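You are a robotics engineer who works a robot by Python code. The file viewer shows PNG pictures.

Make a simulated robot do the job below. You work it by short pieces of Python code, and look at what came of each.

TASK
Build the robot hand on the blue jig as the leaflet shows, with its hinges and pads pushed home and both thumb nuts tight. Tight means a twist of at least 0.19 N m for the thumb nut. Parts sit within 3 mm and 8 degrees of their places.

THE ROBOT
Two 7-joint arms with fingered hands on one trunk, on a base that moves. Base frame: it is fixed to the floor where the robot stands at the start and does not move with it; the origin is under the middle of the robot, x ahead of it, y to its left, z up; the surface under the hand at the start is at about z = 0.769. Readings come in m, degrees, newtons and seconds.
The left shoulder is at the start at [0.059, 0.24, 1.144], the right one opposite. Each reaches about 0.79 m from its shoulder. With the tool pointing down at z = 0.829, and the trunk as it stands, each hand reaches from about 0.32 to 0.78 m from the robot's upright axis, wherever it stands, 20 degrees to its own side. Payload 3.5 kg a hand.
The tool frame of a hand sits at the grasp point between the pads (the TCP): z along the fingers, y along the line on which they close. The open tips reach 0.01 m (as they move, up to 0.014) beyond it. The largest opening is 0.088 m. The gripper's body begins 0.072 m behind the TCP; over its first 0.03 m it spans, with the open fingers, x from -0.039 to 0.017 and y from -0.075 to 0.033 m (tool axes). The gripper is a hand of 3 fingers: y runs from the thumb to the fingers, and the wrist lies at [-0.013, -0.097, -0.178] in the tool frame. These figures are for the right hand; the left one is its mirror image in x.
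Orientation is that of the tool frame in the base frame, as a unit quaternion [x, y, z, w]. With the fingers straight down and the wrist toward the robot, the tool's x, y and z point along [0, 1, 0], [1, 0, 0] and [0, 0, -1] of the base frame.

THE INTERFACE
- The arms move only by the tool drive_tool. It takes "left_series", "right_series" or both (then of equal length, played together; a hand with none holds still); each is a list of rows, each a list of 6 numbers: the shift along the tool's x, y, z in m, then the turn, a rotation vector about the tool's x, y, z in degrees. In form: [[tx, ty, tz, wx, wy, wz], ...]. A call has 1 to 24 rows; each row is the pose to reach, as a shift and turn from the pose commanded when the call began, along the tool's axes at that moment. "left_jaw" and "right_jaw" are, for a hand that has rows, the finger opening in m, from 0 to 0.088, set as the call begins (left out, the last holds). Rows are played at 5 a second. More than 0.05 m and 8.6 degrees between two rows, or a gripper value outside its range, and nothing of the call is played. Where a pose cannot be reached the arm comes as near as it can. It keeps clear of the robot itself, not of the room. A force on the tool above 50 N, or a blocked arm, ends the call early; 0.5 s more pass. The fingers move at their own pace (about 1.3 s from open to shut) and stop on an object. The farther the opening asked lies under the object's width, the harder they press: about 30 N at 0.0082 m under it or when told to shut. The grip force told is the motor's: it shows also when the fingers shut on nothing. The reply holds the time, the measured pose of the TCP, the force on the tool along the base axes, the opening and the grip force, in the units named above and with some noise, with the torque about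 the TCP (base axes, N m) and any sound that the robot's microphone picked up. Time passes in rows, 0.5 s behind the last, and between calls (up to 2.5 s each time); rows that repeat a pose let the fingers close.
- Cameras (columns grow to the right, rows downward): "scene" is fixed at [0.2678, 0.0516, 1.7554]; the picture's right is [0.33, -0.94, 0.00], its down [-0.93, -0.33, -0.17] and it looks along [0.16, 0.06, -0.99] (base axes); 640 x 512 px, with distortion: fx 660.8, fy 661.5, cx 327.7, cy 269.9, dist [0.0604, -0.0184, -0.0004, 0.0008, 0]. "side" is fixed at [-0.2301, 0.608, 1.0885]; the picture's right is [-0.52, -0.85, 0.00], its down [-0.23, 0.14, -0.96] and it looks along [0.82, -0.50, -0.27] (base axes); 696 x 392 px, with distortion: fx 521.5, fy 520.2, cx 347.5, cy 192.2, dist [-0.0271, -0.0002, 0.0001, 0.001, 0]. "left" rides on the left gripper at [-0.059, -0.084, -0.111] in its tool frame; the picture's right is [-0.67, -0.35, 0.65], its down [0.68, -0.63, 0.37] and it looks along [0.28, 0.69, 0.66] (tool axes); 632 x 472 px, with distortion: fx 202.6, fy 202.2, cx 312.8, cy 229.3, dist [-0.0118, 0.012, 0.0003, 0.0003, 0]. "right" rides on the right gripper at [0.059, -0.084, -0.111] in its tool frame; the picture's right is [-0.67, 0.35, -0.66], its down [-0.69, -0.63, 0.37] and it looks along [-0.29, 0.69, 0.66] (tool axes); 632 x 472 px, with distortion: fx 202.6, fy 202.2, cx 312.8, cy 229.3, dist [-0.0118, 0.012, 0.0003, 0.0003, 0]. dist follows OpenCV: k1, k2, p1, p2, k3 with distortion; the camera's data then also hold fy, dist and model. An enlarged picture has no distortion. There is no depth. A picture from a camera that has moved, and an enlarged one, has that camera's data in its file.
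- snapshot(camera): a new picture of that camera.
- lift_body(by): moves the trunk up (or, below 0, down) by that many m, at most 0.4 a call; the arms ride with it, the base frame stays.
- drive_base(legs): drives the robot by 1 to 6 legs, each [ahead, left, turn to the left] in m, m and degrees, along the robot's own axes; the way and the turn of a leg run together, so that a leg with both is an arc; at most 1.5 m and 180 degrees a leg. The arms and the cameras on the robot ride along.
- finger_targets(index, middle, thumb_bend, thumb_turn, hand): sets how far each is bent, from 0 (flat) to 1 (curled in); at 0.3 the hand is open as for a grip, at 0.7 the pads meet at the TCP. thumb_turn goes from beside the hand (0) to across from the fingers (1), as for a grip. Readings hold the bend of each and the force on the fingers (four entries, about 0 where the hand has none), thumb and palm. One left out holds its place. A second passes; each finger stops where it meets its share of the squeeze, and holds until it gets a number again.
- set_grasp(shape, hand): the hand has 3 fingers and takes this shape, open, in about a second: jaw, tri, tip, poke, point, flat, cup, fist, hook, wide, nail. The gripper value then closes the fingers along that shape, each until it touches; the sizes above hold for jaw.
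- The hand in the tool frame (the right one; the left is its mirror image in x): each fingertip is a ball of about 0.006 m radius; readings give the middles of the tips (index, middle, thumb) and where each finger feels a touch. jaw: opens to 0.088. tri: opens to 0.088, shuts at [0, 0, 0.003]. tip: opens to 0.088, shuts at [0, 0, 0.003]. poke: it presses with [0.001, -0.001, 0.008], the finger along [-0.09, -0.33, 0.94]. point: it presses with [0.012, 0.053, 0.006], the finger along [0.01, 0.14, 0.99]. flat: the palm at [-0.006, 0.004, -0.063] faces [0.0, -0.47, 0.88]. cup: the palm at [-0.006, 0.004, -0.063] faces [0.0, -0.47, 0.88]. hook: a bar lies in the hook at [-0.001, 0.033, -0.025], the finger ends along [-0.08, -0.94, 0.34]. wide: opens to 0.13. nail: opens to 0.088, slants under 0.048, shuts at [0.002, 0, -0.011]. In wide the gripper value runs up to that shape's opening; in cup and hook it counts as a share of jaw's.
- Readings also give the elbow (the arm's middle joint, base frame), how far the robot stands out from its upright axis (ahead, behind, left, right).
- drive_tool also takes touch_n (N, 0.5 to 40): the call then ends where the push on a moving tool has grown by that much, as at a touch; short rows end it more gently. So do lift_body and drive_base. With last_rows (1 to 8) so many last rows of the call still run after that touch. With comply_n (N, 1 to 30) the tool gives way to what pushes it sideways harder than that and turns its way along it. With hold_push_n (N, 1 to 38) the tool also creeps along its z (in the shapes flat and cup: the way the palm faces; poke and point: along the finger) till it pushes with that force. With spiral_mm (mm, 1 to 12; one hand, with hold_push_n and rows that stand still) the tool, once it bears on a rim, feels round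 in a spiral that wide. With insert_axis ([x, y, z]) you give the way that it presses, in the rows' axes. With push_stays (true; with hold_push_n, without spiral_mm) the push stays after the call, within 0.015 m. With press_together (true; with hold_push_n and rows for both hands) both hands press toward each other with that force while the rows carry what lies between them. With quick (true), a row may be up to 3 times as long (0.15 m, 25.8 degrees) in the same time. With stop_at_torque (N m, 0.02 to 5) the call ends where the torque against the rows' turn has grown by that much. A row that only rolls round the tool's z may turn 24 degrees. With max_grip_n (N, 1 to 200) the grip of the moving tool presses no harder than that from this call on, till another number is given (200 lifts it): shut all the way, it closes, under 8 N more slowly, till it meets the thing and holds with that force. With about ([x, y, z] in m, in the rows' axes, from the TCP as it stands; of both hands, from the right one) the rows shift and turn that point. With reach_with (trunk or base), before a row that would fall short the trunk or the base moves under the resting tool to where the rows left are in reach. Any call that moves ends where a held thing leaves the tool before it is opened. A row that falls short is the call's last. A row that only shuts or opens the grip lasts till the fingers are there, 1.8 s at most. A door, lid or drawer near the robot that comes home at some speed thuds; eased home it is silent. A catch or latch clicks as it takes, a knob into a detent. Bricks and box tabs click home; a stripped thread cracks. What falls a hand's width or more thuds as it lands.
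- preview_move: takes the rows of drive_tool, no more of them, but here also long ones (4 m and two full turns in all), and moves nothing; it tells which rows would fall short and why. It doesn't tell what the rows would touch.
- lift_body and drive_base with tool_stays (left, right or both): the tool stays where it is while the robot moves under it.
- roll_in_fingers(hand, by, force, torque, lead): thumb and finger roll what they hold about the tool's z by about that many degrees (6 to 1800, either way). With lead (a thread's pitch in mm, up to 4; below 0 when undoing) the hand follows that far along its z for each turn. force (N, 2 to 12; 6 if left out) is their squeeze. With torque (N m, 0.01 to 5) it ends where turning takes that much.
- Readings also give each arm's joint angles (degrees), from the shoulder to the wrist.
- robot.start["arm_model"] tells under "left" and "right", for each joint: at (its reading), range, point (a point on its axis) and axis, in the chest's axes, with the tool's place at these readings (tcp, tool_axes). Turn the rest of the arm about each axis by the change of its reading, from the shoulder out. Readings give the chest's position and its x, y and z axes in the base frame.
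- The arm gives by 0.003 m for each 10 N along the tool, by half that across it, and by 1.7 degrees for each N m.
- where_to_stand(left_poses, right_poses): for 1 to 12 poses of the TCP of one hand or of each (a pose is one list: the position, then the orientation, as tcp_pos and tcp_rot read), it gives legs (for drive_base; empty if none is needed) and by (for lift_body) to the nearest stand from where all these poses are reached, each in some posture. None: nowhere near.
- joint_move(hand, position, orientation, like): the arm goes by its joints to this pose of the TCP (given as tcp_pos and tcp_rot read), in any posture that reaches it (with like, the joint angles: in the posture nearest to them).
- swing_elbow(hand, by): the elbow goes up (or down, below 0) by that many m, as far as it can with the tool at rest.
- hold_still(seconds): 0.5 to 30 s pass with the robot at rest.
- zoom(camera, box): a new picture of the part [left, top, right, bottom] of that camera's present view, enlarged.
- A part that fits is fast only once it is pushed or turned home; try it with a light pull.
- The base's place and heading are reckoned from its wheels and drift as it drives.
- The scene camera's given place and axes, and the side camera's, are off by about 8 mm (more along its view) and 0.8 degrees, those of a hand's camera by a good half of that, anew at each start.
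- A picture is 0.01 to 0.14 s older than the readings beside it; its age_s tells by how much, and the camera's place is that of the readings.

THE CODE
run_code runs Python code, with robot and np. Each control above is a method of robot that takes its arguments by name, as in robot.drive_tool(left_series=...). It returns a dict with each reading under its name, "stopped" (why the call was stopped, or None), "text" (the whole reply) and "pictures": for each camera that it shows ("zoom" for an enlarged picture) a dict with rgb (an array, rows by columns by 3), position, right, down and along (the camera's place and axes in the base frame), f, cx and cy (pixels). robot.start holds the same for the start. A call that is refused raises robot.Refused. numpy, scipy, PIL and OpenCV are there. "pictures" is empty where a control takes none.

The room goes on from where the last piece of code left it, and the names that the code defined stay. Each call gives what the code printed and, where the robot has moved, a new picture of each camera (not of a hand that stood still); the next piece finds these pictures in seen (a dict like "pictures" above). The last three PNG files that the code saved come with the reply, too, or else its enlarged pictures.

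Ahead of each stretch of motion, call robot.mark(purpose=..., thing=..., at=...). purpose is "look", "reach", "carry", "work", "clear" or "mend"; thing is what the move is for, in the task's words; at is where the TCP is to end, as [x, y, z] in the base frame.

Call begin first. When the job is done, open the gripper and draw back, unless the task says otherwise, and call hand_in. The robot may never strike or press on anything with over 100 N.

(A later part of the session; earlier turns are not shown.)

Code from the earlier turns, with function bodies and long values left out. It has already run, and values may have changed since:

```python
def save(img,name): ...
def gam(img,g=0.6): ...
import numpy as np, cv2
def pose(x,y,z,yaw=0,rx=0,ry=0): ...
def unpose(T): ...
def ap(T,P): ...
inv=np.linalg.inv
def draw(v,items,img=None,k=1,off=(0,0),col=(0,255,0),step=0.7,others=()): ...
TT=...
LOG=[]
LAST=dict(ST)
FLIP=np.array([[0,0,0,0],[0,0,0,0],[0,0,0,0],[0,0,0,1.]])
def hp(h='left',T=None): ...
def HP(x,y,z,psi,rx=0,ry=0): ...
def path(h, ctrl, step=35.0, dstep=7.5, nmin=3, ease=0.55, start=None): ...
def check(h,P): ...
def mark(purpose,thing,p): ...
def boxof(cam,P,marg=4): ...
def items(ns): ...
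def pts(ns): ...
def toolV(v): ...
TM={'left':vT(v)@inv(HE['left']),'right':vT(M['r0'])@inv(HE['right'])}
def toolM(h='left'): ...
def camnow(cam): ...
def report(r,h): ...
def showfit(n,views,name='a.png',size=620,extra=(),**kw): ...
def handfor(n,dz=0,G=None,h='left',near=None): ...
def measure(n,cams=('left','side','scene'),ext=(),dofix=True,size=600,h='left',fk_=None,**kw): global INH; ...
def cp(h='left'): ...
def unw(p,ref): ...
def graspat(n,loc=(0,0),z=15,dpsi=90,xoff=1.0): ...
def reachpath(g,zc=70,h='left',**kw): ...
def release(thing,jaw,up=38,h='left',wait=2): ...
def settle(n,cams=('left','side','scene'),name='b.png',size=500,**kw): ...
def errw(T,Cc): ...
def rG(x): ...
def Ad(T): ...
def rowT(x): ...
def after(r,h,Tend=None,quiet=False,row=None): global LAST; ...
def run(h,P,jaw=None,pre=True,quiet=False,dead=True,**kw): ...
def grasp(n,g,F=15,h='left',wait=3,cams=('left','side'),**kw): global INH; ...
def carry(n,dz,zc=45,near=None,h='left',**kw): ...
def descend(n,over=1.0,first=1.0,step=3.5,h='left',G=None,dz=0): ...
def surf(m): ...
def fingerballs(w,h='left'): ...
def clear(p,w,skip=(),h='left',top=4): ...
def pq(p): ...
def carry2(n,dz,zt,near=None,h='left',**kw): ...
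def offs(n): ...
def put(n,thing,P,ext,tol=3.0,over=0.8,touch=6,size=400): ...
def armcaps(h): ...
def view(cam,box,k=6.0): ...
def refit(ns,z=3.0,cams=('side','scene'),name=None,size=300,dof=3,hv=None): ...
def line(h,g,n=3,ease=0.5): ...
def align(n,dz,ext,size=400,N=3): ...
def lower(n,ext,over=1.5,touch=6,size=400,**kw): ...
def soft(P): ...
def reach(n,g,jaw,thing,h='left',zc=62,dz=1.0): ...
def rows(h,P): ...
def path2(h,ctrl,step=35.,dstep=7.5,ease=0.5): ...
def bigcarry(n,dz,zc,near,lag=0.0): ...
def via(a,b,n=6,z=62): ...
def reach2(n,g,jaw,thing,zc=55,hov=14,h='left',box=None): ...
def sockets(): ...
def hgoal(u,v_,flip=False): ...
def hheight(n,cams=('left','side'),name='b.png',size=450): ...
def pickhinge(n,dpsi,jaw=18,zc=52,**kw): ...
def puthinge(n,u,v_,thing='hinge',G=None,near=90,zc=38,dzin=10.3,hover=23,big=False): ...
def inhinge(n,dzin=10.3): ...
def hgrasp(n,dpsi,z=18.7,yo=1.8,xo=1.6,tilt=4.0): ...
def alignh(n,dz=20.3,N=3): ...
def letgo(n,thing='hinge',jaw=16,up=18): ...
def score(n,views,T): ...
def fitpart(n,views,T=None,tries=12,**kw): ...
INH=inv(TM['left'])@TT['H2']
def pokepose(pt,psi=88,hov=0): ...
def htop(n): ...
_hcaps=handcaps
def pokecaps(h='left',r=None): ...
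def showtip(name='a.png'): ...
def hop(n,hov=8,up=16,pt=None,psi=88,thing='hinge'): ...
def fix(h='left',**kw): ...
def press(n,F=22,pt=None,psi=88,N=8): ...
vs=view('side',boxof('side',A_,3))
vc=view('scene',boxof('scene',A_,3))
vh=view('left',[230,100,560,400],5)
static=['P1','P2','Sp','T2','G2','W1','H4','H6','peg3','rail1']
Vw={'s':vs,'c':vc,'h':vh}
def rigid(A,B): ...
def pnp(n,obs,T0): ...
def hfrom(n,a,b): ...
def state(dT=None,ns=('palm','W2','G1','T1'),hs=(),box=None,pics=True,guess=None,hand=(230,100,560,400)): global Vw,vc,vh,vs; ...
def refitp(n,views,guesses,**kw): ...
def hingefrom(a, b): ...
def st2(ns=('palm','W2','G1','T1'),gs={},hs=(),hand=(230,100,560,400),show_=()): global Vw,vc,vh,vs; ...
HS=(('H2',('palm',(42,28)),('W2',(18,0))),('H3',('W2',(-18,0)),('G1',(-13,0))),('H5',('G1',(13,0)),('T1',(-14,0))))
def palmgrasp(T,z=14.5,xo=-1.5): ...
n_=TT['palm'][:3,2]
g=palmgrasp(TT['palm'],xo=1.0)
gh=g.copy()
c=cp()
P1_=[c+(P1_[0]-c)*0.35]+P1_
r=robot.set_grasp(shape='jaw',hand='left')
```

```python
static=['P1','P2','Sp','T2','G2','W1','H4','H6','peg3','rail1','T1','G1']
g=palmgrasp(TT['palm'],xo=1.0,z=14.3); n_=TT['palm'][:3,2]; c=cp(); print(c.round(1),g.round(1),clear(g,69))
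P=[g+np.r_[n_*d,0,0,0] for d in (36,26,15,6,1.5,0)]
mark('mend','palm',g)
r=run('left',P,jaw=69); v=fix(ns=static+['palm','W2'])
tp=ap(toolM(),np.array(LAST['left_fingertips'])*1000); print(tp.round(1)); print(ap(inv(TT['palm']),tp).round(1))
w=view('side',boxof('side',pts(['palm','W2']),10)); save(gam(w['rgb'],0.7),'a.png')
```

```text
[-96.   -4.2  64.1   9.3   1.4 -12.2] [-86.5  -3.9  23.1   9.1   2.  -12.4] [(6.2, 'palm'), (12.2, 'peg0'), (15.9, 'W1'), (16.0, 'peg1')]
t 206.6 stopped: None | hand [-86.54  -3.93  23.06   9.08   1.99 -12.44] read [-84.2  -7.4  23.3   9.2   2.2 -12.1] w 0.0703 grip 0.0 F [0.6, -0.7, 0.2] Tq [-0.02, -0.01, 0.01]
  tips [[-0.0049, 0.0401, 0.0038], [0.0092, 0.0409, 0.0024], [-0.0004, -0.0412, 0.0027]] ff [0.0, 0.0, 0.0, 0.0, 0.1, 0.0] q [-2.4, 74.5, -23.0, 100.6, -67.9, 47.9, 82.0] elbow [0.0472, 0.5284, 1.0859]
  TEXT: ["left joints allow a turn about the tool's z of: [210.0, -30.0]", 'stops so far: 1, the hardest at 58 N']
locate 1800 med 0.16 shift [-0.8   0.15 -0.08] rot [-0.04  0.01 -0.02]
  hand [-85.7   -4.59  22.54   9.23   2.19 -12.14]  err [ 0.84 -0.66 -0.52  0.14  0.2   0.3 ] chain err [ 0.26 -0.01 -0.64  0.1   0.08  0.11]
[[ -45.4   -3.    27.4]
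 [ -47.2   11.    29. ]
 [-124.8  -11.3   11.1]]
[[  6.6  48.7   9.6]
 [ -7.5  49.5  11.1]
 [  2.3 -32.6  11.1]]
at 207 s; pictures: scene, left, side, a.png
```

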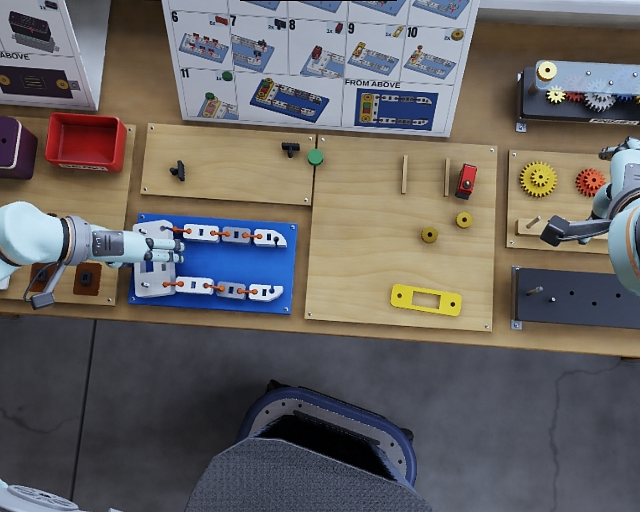

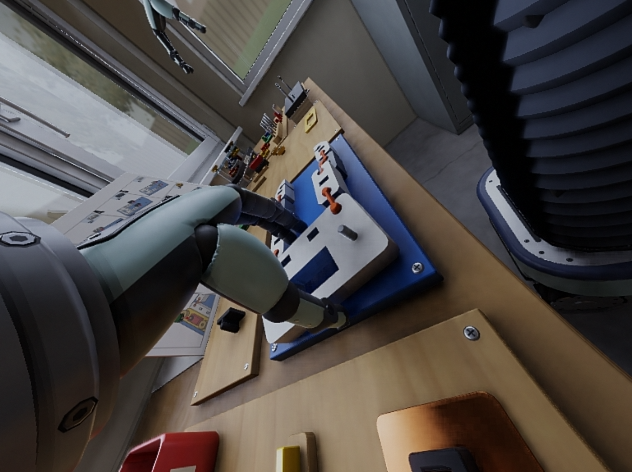

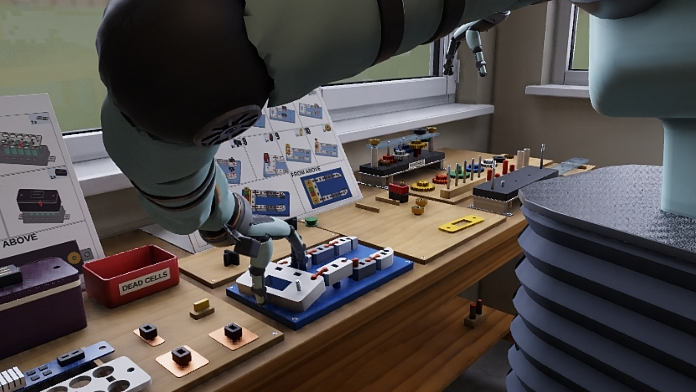

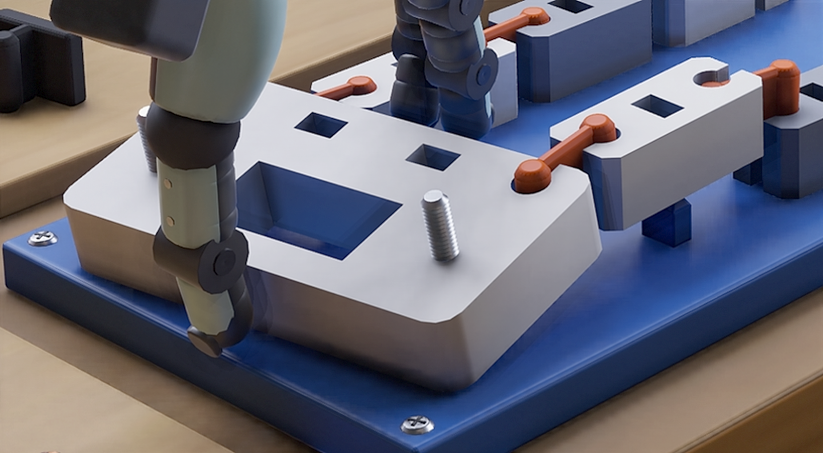

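```python
c=cp(); r=run('left',[c]*4,jaw=0,max_grip_n=20)
def st3(ns=('palm','W2'),gs={},hs=HS[:2],show_=('H1',),held='palm',scene=True):
    global vs,vc,vh,Vw,INH
    v=fix(ns=static); A_=[[-125,-72,0],[60,72,0],[-125,72,60],[60,-72,60],[-125,-72,60],[60,72,50],[60,-72,0],[-125,72,0]]
    if held: TT[held]=TM['left']@INH
    vs=view('side',boxof('side',A_,3)); vc=view('scene',boxof('scene',A_,3)); vh=view('left',boxof('left',pts(['palm','W2','H3']),8),6); Vw={'s':vs,'c':vc,'h':vh}
    for n in ns: refitp(n,[vs,vc,vh],[unpose(TT[n])]+list(gs.get(n,[])),rngs=(18,12,7,4,2.5,2))
    for n,a,b in hs:
        T=hingefrom(a,b); p=unpose(T); refitp(n,[vs,vc,vh],[np.r_[p[:2],z,p[3:]] for z in np.arange(3,max(p[2],unpose(TT[n])[2])+4,2.0)],rngs=(9,5,2.5,2),step=0.5,prior=(2.,60.))
    for w,nm in ((vs,'a.png'),(vh,'c.png'))+(((vc,'b.png'),) if scene else ()):
        img=gam(w['rgb'],0.7); draw(w,items(list(ns)+[x[0] for x in hs]+list(show_)),img,step=1.5); save(img,nm)
    if held: INH=inv(TM['left'])@TT[held]; print('  in hand',unpose(FLIP@INH).round(2))
    print(' | '.join('%s %s'%(nm,ap(TT['palm'],l).round(1)) for nm,l in (('near hole',(16,27,0)),('far hole',(-16,27,0)),('near sock',(42,28,0)),('far sock',(-42,28,0)))))
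INH=inv(TM['left'])@TT['palm']
st3()
```

```text
t 208.4 stopped: None | hand [-85.95  -4.39  22.7    9.19   2.13 -12.23] read [-84.6  -7.3  23.4   9.2   2.2 -12.1] w 0.0494 grip 20.1 F [-1.0, 0.4, 0.2] Tq [0.0, -0.04, 0.04]
  tips [[-0.0046, 0.03, 0.0024], [0.0094, 0.0293, 0.0034], [-0.0009, -0.0332, 0.0026]] ff [11.6, 7.4, 0.1, 0.0, 19.3, 0.0] q [-2.4, 74.6, -22.9, 100.5, -67.9, 48.0, 81.9] elbow [0.0472, 0.5284, 1.0859]
  TEXT: ["left joints allow a turn about the tool's z of: [210.0, -30.0]", 'stops so far: 1, the hardest at 58 N', 'left_mean force: [-0.02, 0.03, 0.17]', 'left_touch: [[-0.0051, 0.027, 0.0029], [0.0093, 0.0276, 0.0035], [-0.0003, -0.0289, 0.0024]]']
locate 955 med 0.2 shift [-1.4   0.32 -0.6 ] rot [ 0.03 -0.09 -0.05]
  hand [-86.25  -4.43  22.23   9.25   2.24 -12.26]  err [-0.29 -0.04 -0.46  0.06  0.1  -0.03] chain err [-0.31  0.15 -0.85  0.12 -0.05  0.11]
palm [-91.23  -3.94   7.4  -81.15   1.88 -12.36] [0.81 0.88 0.3 ]
W2 [ -19.42  -39.47   16.13 -179.9     1.37   -2.07] [0.89 0.91 0.63]
H2 [-48.03 -40.09  15.88   5.17   2.04  -6.67] [0.58 0.7  0.86]
H3 [  9.16 -39.91  10.98  -5.2    1.49   2.03] [0.85 0.86 0.63]
  in hand [ -7.92   1.23 -13.44 -90.36  -0.37  -0.04]
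near hole [-62.7 -15.7  13.3] | far hole [-67.6  15.9  13.2] | near sock [-57.8 -41.2  13.5] | far sock [-70.7  41.8  13.4]
at 208 s; pictures: scene, left, side, a.png, c.png, b.png
```

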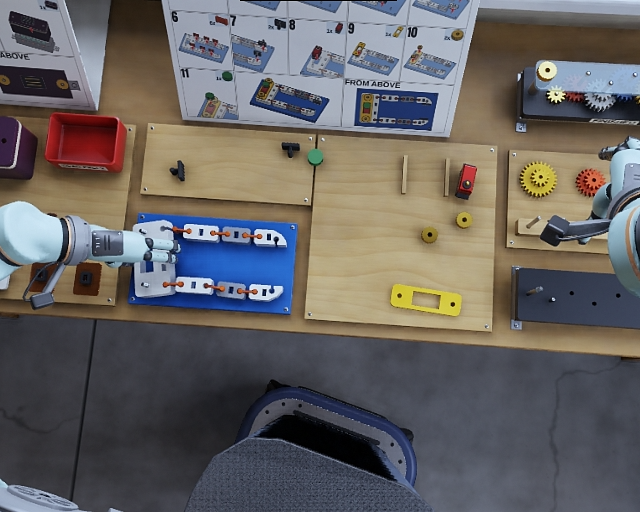

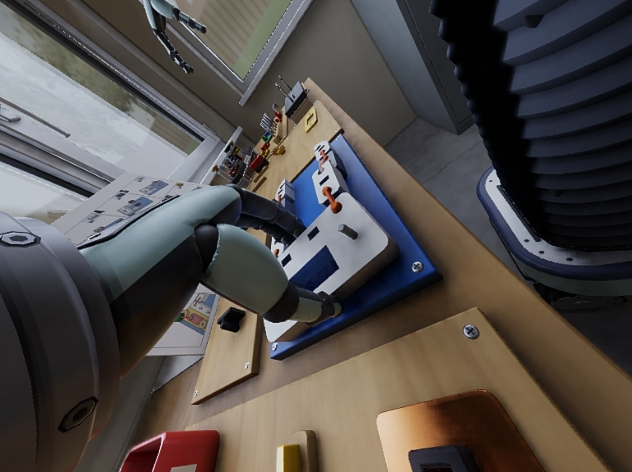

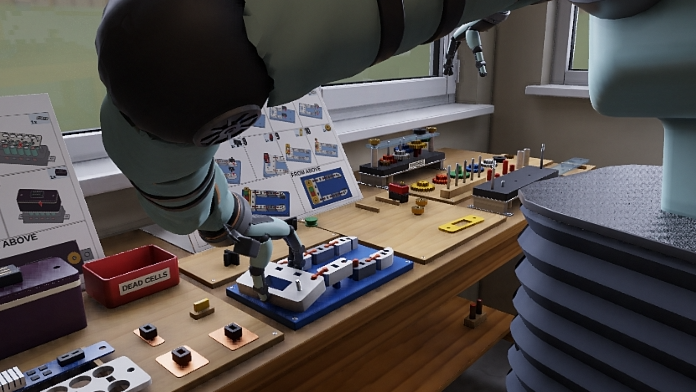

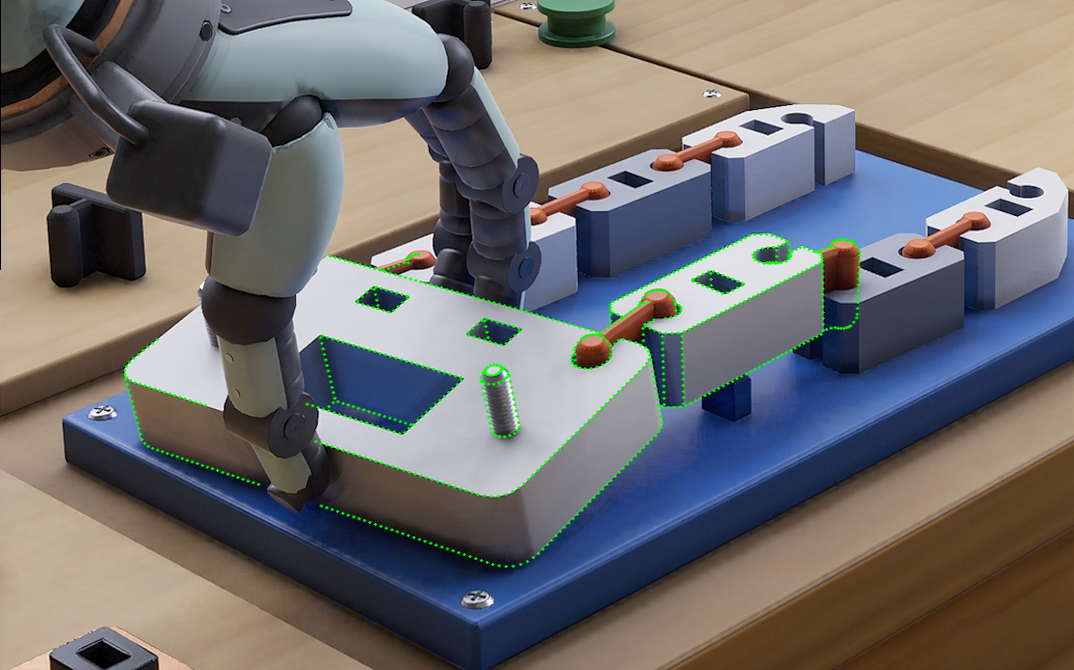

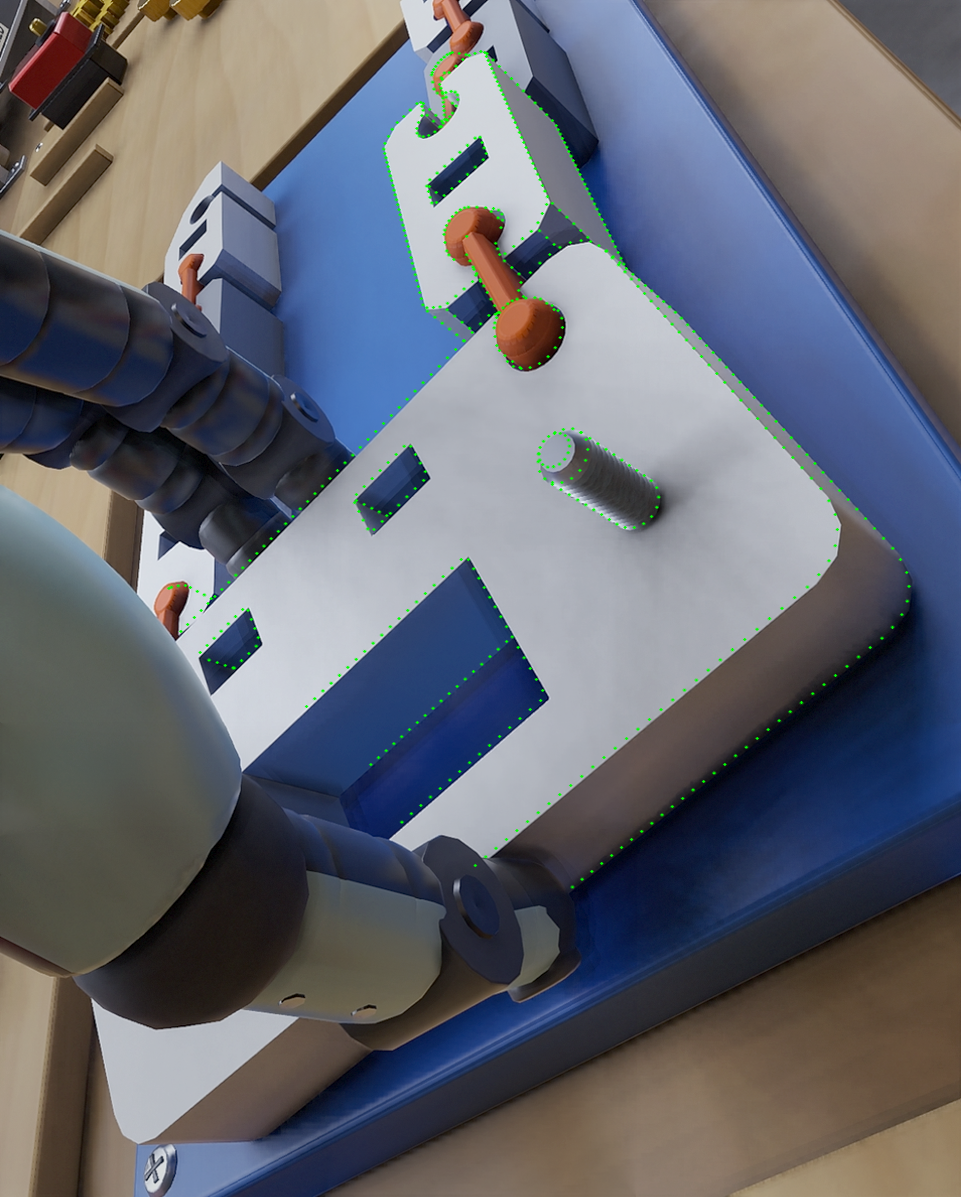

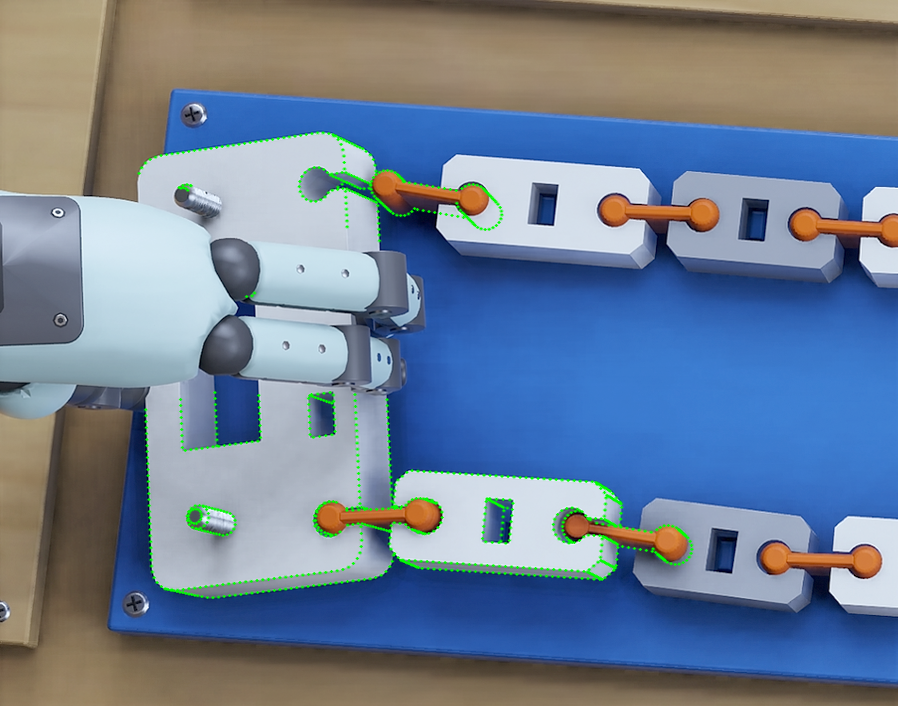

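```python
def palmat(loc,p,yaw,rx,ry):
    T=pose(0,0,0,yaw,rx,ry); T[:3,3]=np.array(p)-T[:3,:3]@np.array(loc,float); return T
def palmpath(loc,keys,ns):
    # keys: list of (u,v,z,yaw,rx,ry) of the local point; starts from the present pose
    k0=np.r_[ap(TT['palm'],loc),unpose(TT['palm'])[3:]]; K=[k0]+[np.array(k,float) for k in keys]; out=[]
    for a,b,n in zip(K[:-1],K[1:],ns):
        for t in np.arange(1,n+1)/n:
            k=a+(b-a)*t; out.append(hp(T=palmat(loc,k[:3],*k[3:])@inv(INH)))
    return out
L9=(42,28,9); print(ap(TT['palm'],L9).round(1))
P=palmpath(L9,[(-59.7,-41.8,23.8,-81.15,1.9,-11.5),(-59.9,-44.0,24.0,-81.6,1.5,-9),(-60.0,-44.2,23.8,-82.2,1.0,0.0)],[1,2,5])
print(np.round(P,1))
mark('mend','palm',P[-1])
r=run('left',P,touch_n=8)
st3(gs={'W2':[(-20,-41.5,z,180,0,ry) for z,ry in ((3,0),(6,3),(9,6),(11,8),(14,3))]})
```

```text
[-59.7 -41.5  22.3]
[[-86.3  -4.7  24.2   9.2   2.3 -11.4]
 [-86.2  -5.7  24.7   9.    2.1 -10.2]
 [-86.1  -6.7  25.3   8.8   1.9  -8.9]
 [-86.   -6.7  26.    8.7   1.8  -7.1]
 [-85.9  -6.7  26.8   8.5   1.7  -5.3]
 [-85.8  -6.7  27.5   8.4   1.6  -3.5]
 [-85.6  -6.7  28.2   8.3   1.5  -1.7]
 [-85.4  -6.6  28.9   8.2   1.4   0.1]]
t 210.3 stopped: None | hand [-85.4   -6.65  28.88   8.16   1.36   0.09] read [-85.8  -7.7  30.3   8.1   1.   -0.2] w 0.0493 grip 19.8 F [0.3, 0.6, -0.3] Tq [0.0, -0.02, -0.01]
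  tips [[-0.0046, 0.03, 0.0024], [0.0094, 0.0293, 0.0034], [-0.0009, -0.0332, 0.0026]] ff [11.8, 7.5, 0.0, 0.0, 19.3, 0.0] q [6.2, 82.2, -33.0, 108.3, -83.6, 42.9, 104.5] elbow [0.0745, 0.5371, 1.1208]
  TEXT: ["left joints allow a turn about the tool's z of: [230.0, -10.0]", 'stops so far: 1, the hardest at 58 N', 'left_touch: [[-0.0039, 0.0272, 0.003], [0.0082, 0.0267, 0.0032], [-0.0007, -0.0285, 0.0027]]']
locate 865 med 0.22 shift [-1.5   0.23 -2.12] rot [ 0.46 -0.56 -0.2 ]
  hand [-85.03  -6.03  28.85   8.09   1.22  -0.88]  err [ 0.38  0.61 -0.03 -0.07 -0.14 -0.98] chain err [ 0.2   0.75 -0.62 -0.06 -1.01 -0.  ]
palm [-93.46  -6.05  15.14 -82.05   0.36  -1.2 ] [0.83 0.87 0.58]
W2 [ -19.97  -41.93    2.92 -178.89   -0.01    0.25] [0.78 0.86 0.63]
H2 [-49.   -43.12   2.99   5.26  -0.95   0.4 ] [0.8  0.76 0.65]
H3 [  8.6  -41.42   2.88   1.93  -0.42   0.41] [0.76 0.61 0.79]
  in hand [ -8.6    0.91 -13.58 -90.14  -0.9   -0.19]
near hole [-64.5 -18.2  15.7] | far hole [-68.9  13.5  15.8] | near sock [-59.9 -43.8  15.6] | far sock [-71.5  39.4  15.9]
at 210 s; pictures: scene, left, side, a.png, c.png, b.png
```

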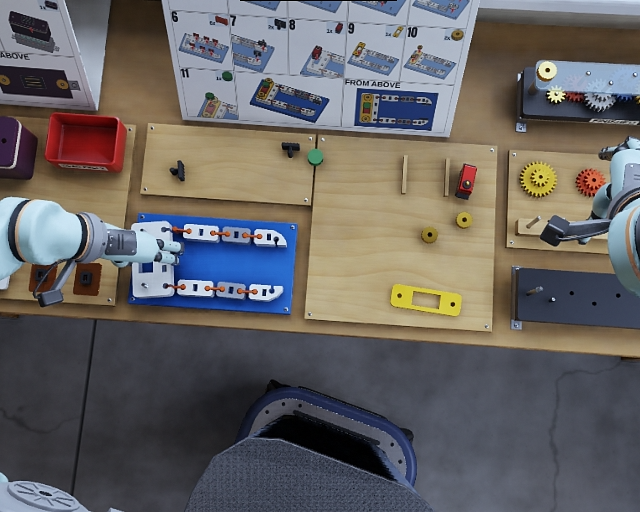

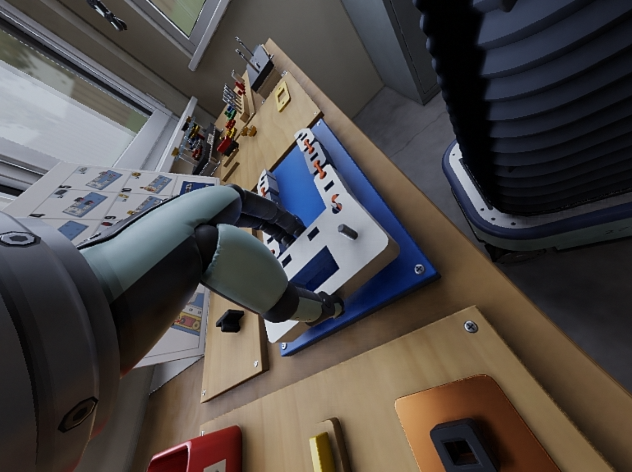

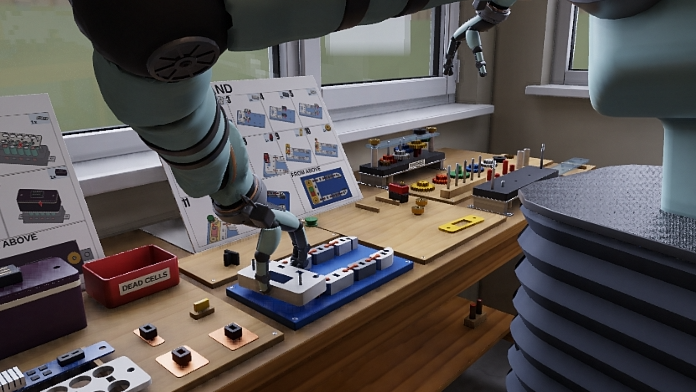

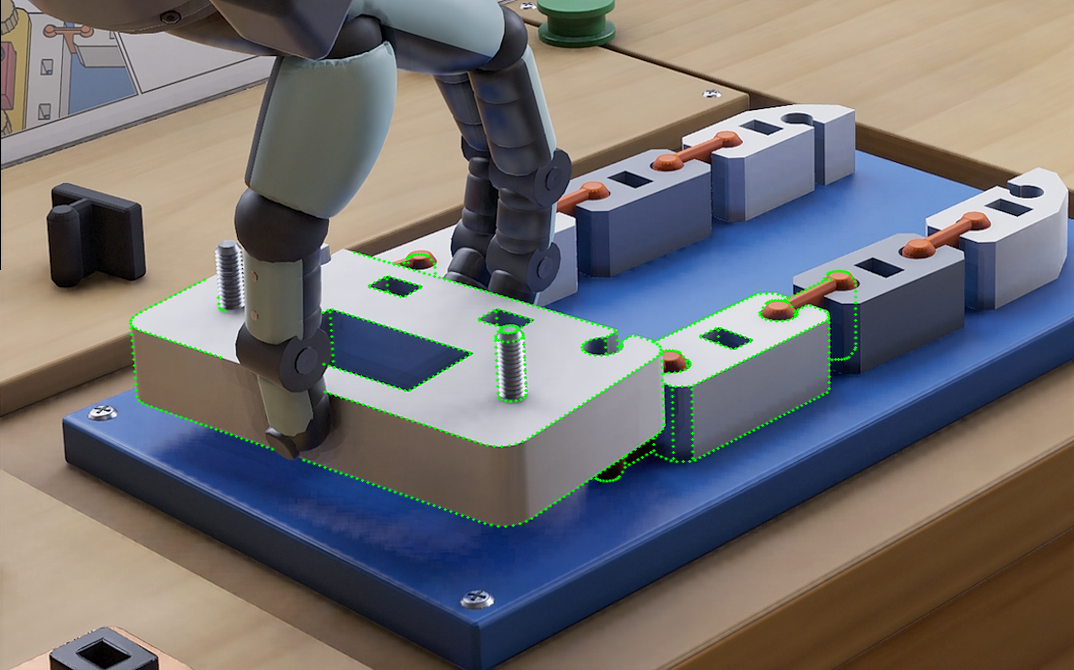

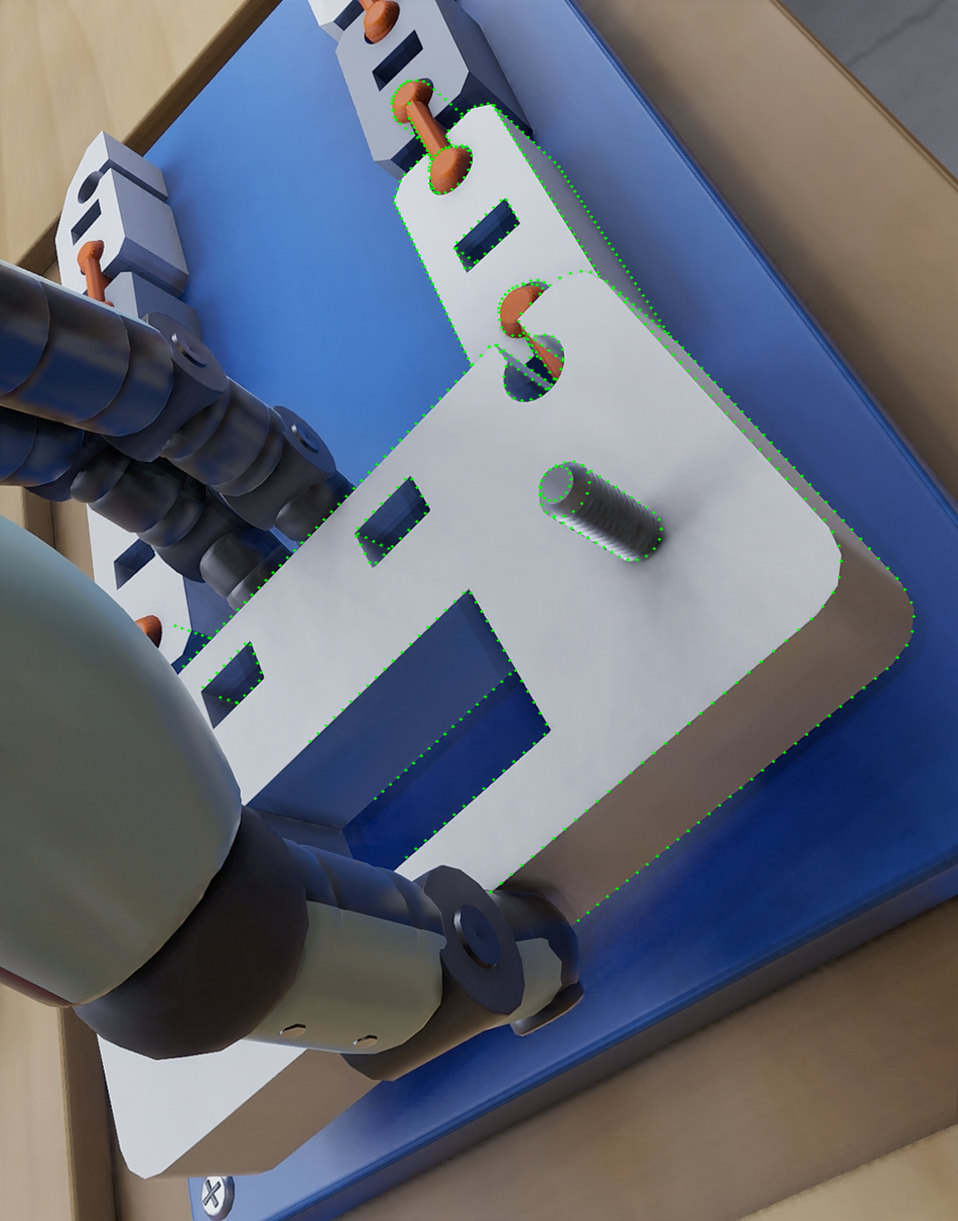

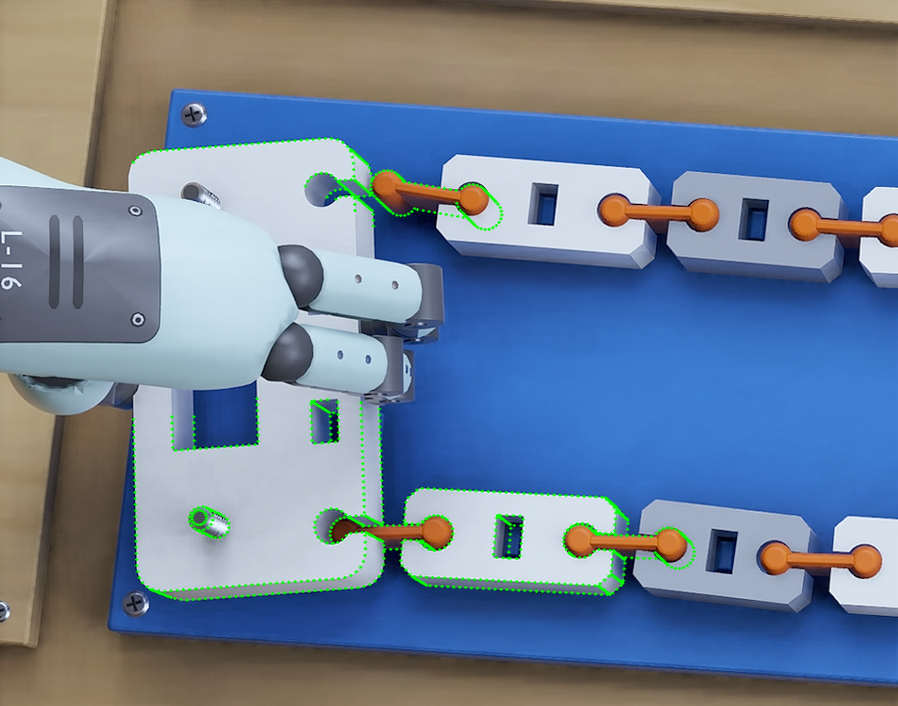

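```python
TT['H1']=fitpart('H1',[vs,vc,vh],pose(-48.8,43.2,3,-5.6),dof=3,rngs=(5,3,2),step=0.5)
TT['G1']=fitpart('G1',[vs,vc],pose(33,-42,3,-1),dof=3,rngs=(7,4,3,2))
h1=ap(TT['H1'],[-11,0,20]); print('H1 free cyl',h1.round(2),'W1',unpose(TT['W1']).round(2))
L0=(42,28,0)
P=palmpath(L0,[(-59.9,-43.6,19.0,-82.3,4.2,-0.3),(-60.0,-42.6,19.0,-86.5,4.2,0),(-60.0,-41.2,19.0,-89.3,4.2,0),(-59.95,-39.9,19.0,-90.1,4.2,0)],[3,2,2,2])
print(np.round(P,1))
mark('mend','palm',P[-1])
r=run('left',P,touch_n=5)
static=['P1','P2','Sp','T2','G2','W1','H4','H6','peg3','rail1','T1','G1','H5']
def st4(hs=('H2','H1')):
    global vs,vc,vh,INH
    v=fix(ns=static); TT['palm']=TM['left']@INH; A_=[[-125,-72,0],[30,72,0],[-125,72,60],[30,-72,60],[-125,-72,60],[30,72,50],[30,-72,0],[-125,72,0]]
    vs=view('side',boxof('side',A_,3)); vc=view('scene',boxof('scene',A_,3)); vh=view('left',boxof('left',pts(['palm','W2','H3']),8),6)
    refitp('palm',[vs,vc],[unpose(TT['palm'])+[0,0,0,0,d,0] for d in (-2,0,2)],rngs=(12,7,4,2.5,2))
    TT['W2']=fitpart('W2',[vs,vc,vh],rngs=(7,4,3,2),quiet=True); print('W2',unpose(TT['W2']).round(2))
    for n in hs:
        p=unpose(TT[n]); sg=np.sign(p[1]); refitp(n,[vs,vc,vh],[(-49,42*sg-11*np.sin(np.radians(y)),3,y) for y in (-5,-2.5,0,2.5,5)],rngs=(4,2.5,2),step=0.4,dof=3)
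        print('   cyl',ap(TT[n],[-11,0,20]).round(2))
    for w,nm in ((vs,'a.png'),(vc,'b.png')):
        img=gam(w['rgb'],0.7); draw(w,items(['palm','W2','W1']+list(hs)),img,step=1.5); save(img,nm)
    INH=inv(TM['left'])@TT['palm']; print('  in hand',unpose(FLIP@INH).round(2))
    print(' | '.join('%s %s'%(nm,ap(TT['palm'],l).round(1)) for nm,l in (('near hole',(16,27,0)),('far hole',(-16,27,0)),('near sock',(42,28,0)),('far sock',(-42,28,0)))))
st4(hs=('H2',))
```

```text
fit H1 [-48.41  43.14   3.    -5.67   0.     0.  ] n [33, 164] med [0.26, 0.11] sd [0.05 0.03 4.09]
  score [0.89 0.86]
fit G1 [ 32.96 -42.01   3.    -2.78   0.     0.  ] n [390, 558] med [0.29, 0.23] sd [0.02 0.02 1.26]
  score [0.83 0.85]
H1 free cyl [-59.36  44.23  23.  ] W1 [-19.77  42.47   2.7   -0.17   0.    -0.21]
[[-84.9  -6.3  31.    8.    2.5  -0.6]
 [-84.8  -6.5  33.1   7.9   3.8  -0.3]
 [-84.6  -6.8  35.1   7.8   5.1   0. ]
 [-83.2  -5.4  35.3   5.7   5.1   0.1]
 [-81.8  -4.1  35.4   3.6   5.1   0.2]
 [-80.8  -2.8  35.4   2.2   5.1   0.2]
 [-79.8  -1.6  35.5   0.8   5.1   0.2]
 [-79.5  -0.9  35.5   0.4   5.1   0.2]
 [-79.2  -0.1  35.5   0.    5.1   0.2]]
t 212.5 stopped: None | hand [-79.23  -0.07  35.49   0.04   5.1    0.19] read [-79.7  -2.8  37.9   0.1   5.    1. ] w 0.0494 grip 20.3 F [0.0, 0.0, -0.4] Tq [-0.02, 0.02, 0.03]
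  tips [[-0.0046, 0.03, 0.0024], [0.0094, 0.0293, 0.0034], [-0.0009, -0.0332, 0.0026]] ff [11.9, 7.3, 0.0, 0.0, 19.2, 0.1] q [9.2, 82.3, -34.2, 108.8, -85.5, 45.8, 97.8] elbow [0.0834, 0.5369, 1.1243]
  TEXT: ["left joints allow a turn about the tool's z of: [210.0, -20.0]", 'stops so far: 1, the hardest at 58 N', 'left_touch: [[-0.0052, 0.0267, 0.0028], [0.0088, 0.0268, 0.0027], [-0.0014, -0.0294, 0.0028]]']
locate 786 med 0.23 shift [-1.06  1.4   0.21] rot [0.09 0.17 0.37]
  hand [-80.     1.02  36.85  -0.29   5.13   1.17]  err [-0.78  1.09  1.36 -0.33  0.03  0.98] chain err [-0.73  1.56  0.85  0.01  0.42 -0.26]
palm [-88.53   2.55  23.08 -90.23   3.76   0.77] [0.89 0.87]
W2 [-19.95 -41.83   3.02 178.02  -0.11  -0.01]
H2 [-49.37 -40.27   3.    -5.13   0.     0.  ] [0.73 0.68 0.4 ]
   cyl [-60.33 -39.29  23.  ]
  in hand [ -8.24   0.25 -14.02 -89.93  -1.37  -0.4 ]
near hole [-61.6 -13.5  21.7] | far hole [-61.5  18.4  23.8] | near sock [-60.7 -39.5  19.9] | far sock [-60.3  44.4  25.4]
at 213 s; pictures: scene, left, side, a.png, b.png
```

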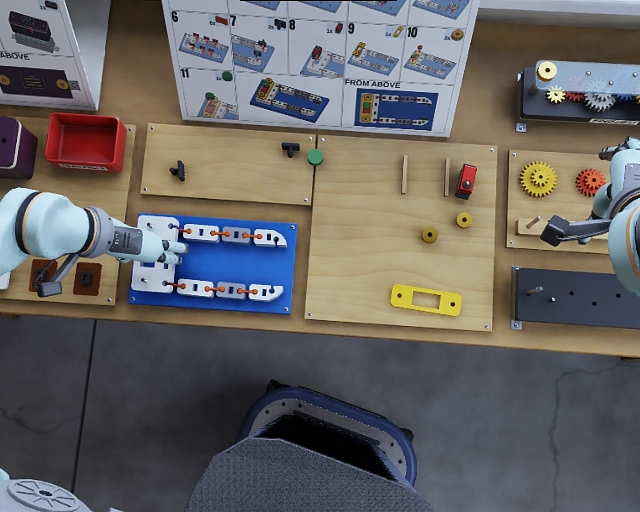

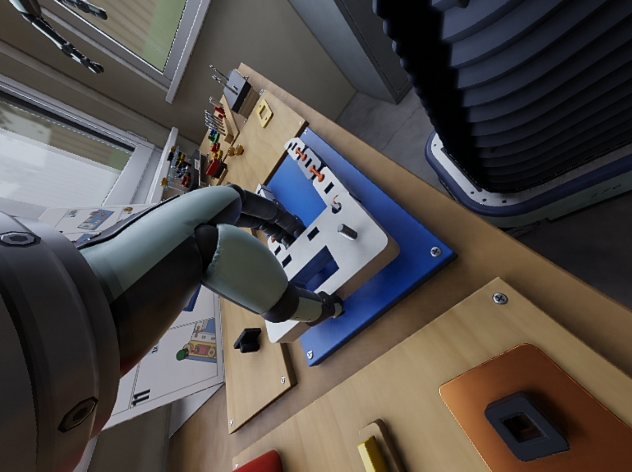

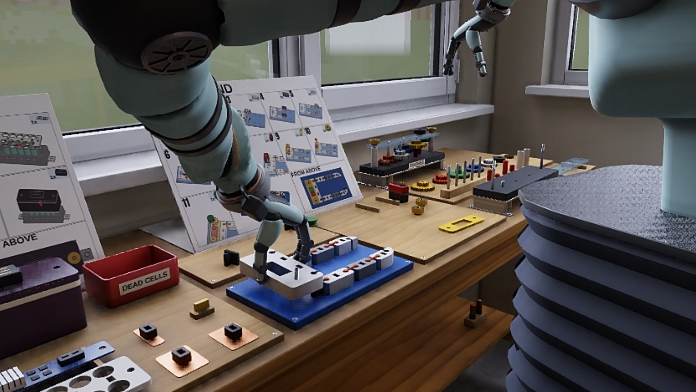

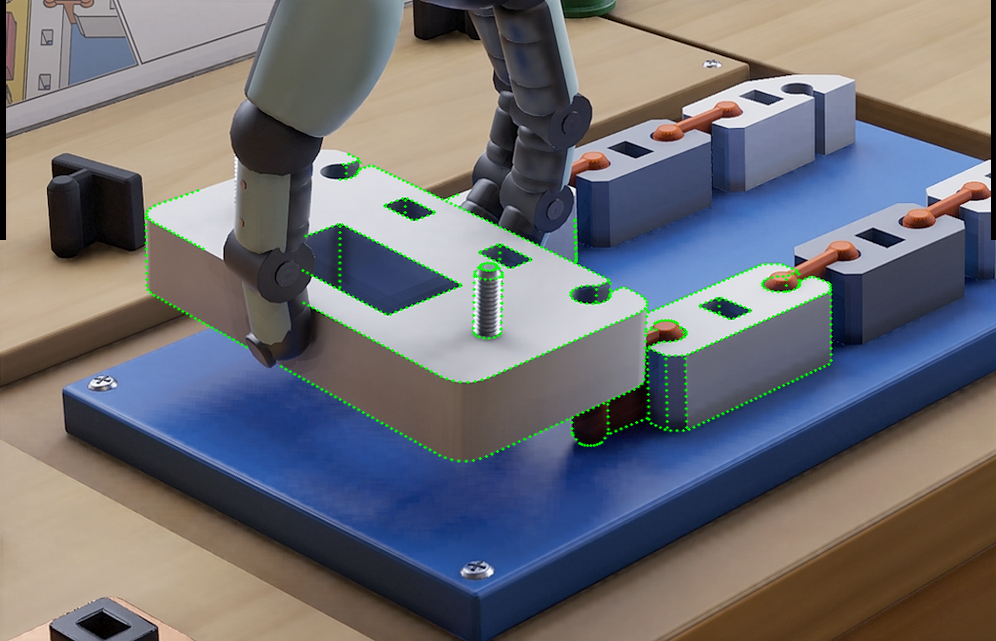

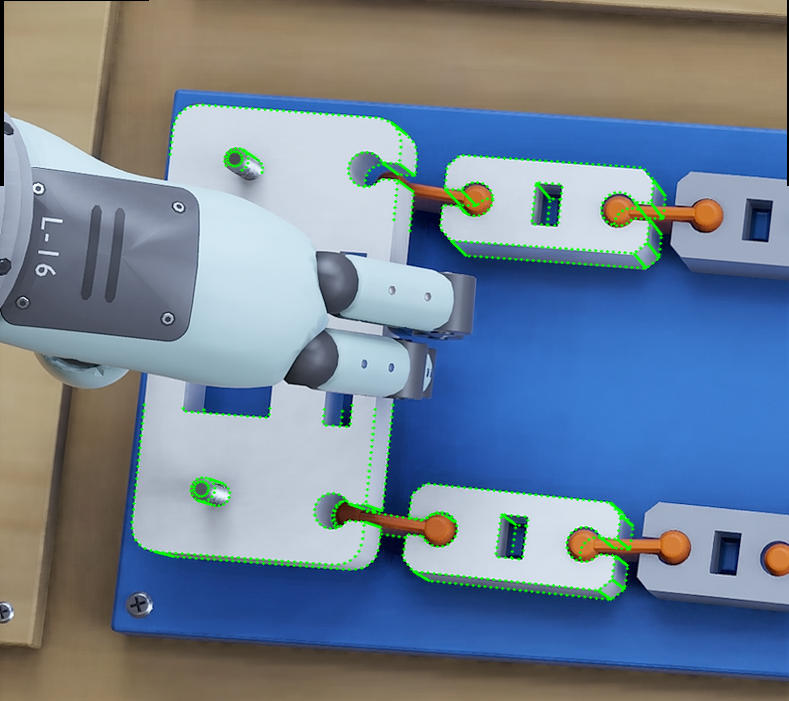

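```python
LF=(-42,28,0)
P=palmpath(LF,[(-59.5,44.0,24.3,-90.35,3.3,0.2),(-59.5,43.8,21.0,-90.35,2.0,0),(-59.7,42.7,18.5,-90.25,0.9,0),(-59.9,42.1,15.5,-90.05,0.2,0),(-59.95,42.05,12.0,-90.0,0.0,0)],[1,3,2,2,2])
print(np.round(P,1))
mark('mend','palm',handfor('palm',G=pose(-88,0,3,-90)))
r=run('left',P,touch_n=4)
st4()
```

```text
[[-79.4   0.8  35.9  -0.4   4.7   0.6]
 [-79.4   0.8  35.1  -0.4   4.2   0.5]
 [-79.4   0.8  34.3  -0.4   3.8   0.5]
 [-79.4   0.9  33.5  -0.4   3.4   0.4]
 [-79.5   0.4  32.6  -0.4   2.8   0.4]
 [-79.5  -0.   31.8  -0.3   2.3   0.4]
 [-79.6  -0.3  30.5  -0.2   1.9   0.4]
 [-79.6  -0.5  29.3  -0.1   1.6   0.4]
 [-79.6  -0.5  27.6  -0.1   1.5   0.4]
 [-79.6  -0.5  26.   -0.1   1.4   0.4]]
t 214.9 stopped: None | hand [-79.61  -0.54  25.96  -0.07   1.37   0.4 ] read [-78.9  -4.   26.3   0.    1.4   0.6] w 0.0464 grip 19.7 F [0.7, 0.5, -1.8] Tq [-0.04, -0.02, 0.03]
  tips [[-0.0046, 0.03, 0.0024], [0.0083, 0.0305, 0.0036], [-0.0003, -0.0327, 0.0029]] ff [12.1, 7.1, 0.0, 0.0, 19.0, 0.1] q [11.3, 80.1, -36.0, 105.5, -84.7, 49.8, 95.6] elbow [0.0881, 0.533, 1.1135]
  TEXT: ["left joints allow a turn about the tool's z of: [220.0, -20.0]", 'stops so far: 1, the hardest at 58 N', 'left_touch: [[-0.0051, 0.0269, 0.0021], [0.0077, 0.027, 0.0027], [0.0004, -0.0289, 0.0023]]']
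locate 699 med 0.23 shift [-1.61  1.48  2.01] rot [0.12 0.43 0.06]
  hand [-80.04  -1.49  27.53  -0.36   1.12   0.76]  err [-0.43 -0.94  1.58 -0.3  -0.25  0.35] chain err [-0.85  0.09  1.91 -0.25  0.43 -0.44]
palm [-88.27  -0.92  13.46 -90.4    0.11   0.4 ] [0.89 0.91]
W2 [-20.01 -42.3    3.03 179.27  -0.07  -0.02]
H2 [-49.53 -42.55   3.     3.43   0.     0.  ] [0.88 0.68 0.41]
   cyl [-60.51 -43.2   23.  ]
H1 [-48.68  42.21   3.    -3.01   0.     0.  ] [0.96 0.5 ]
   cyl [-59.66  42.78  23.  ]
  in hand [ -8.05   0.24 -14.19 -90.03  -1.    -0.36]
near hole [-61.4 -17.1  13.2] | far hole [-61.2  14.9  13.3] | near sock [-60.6 -43.1  13.2] | far sock [-60.   40.9  13.3]
at 215 s; pictures: scene, left, side, a.png, b.png
```

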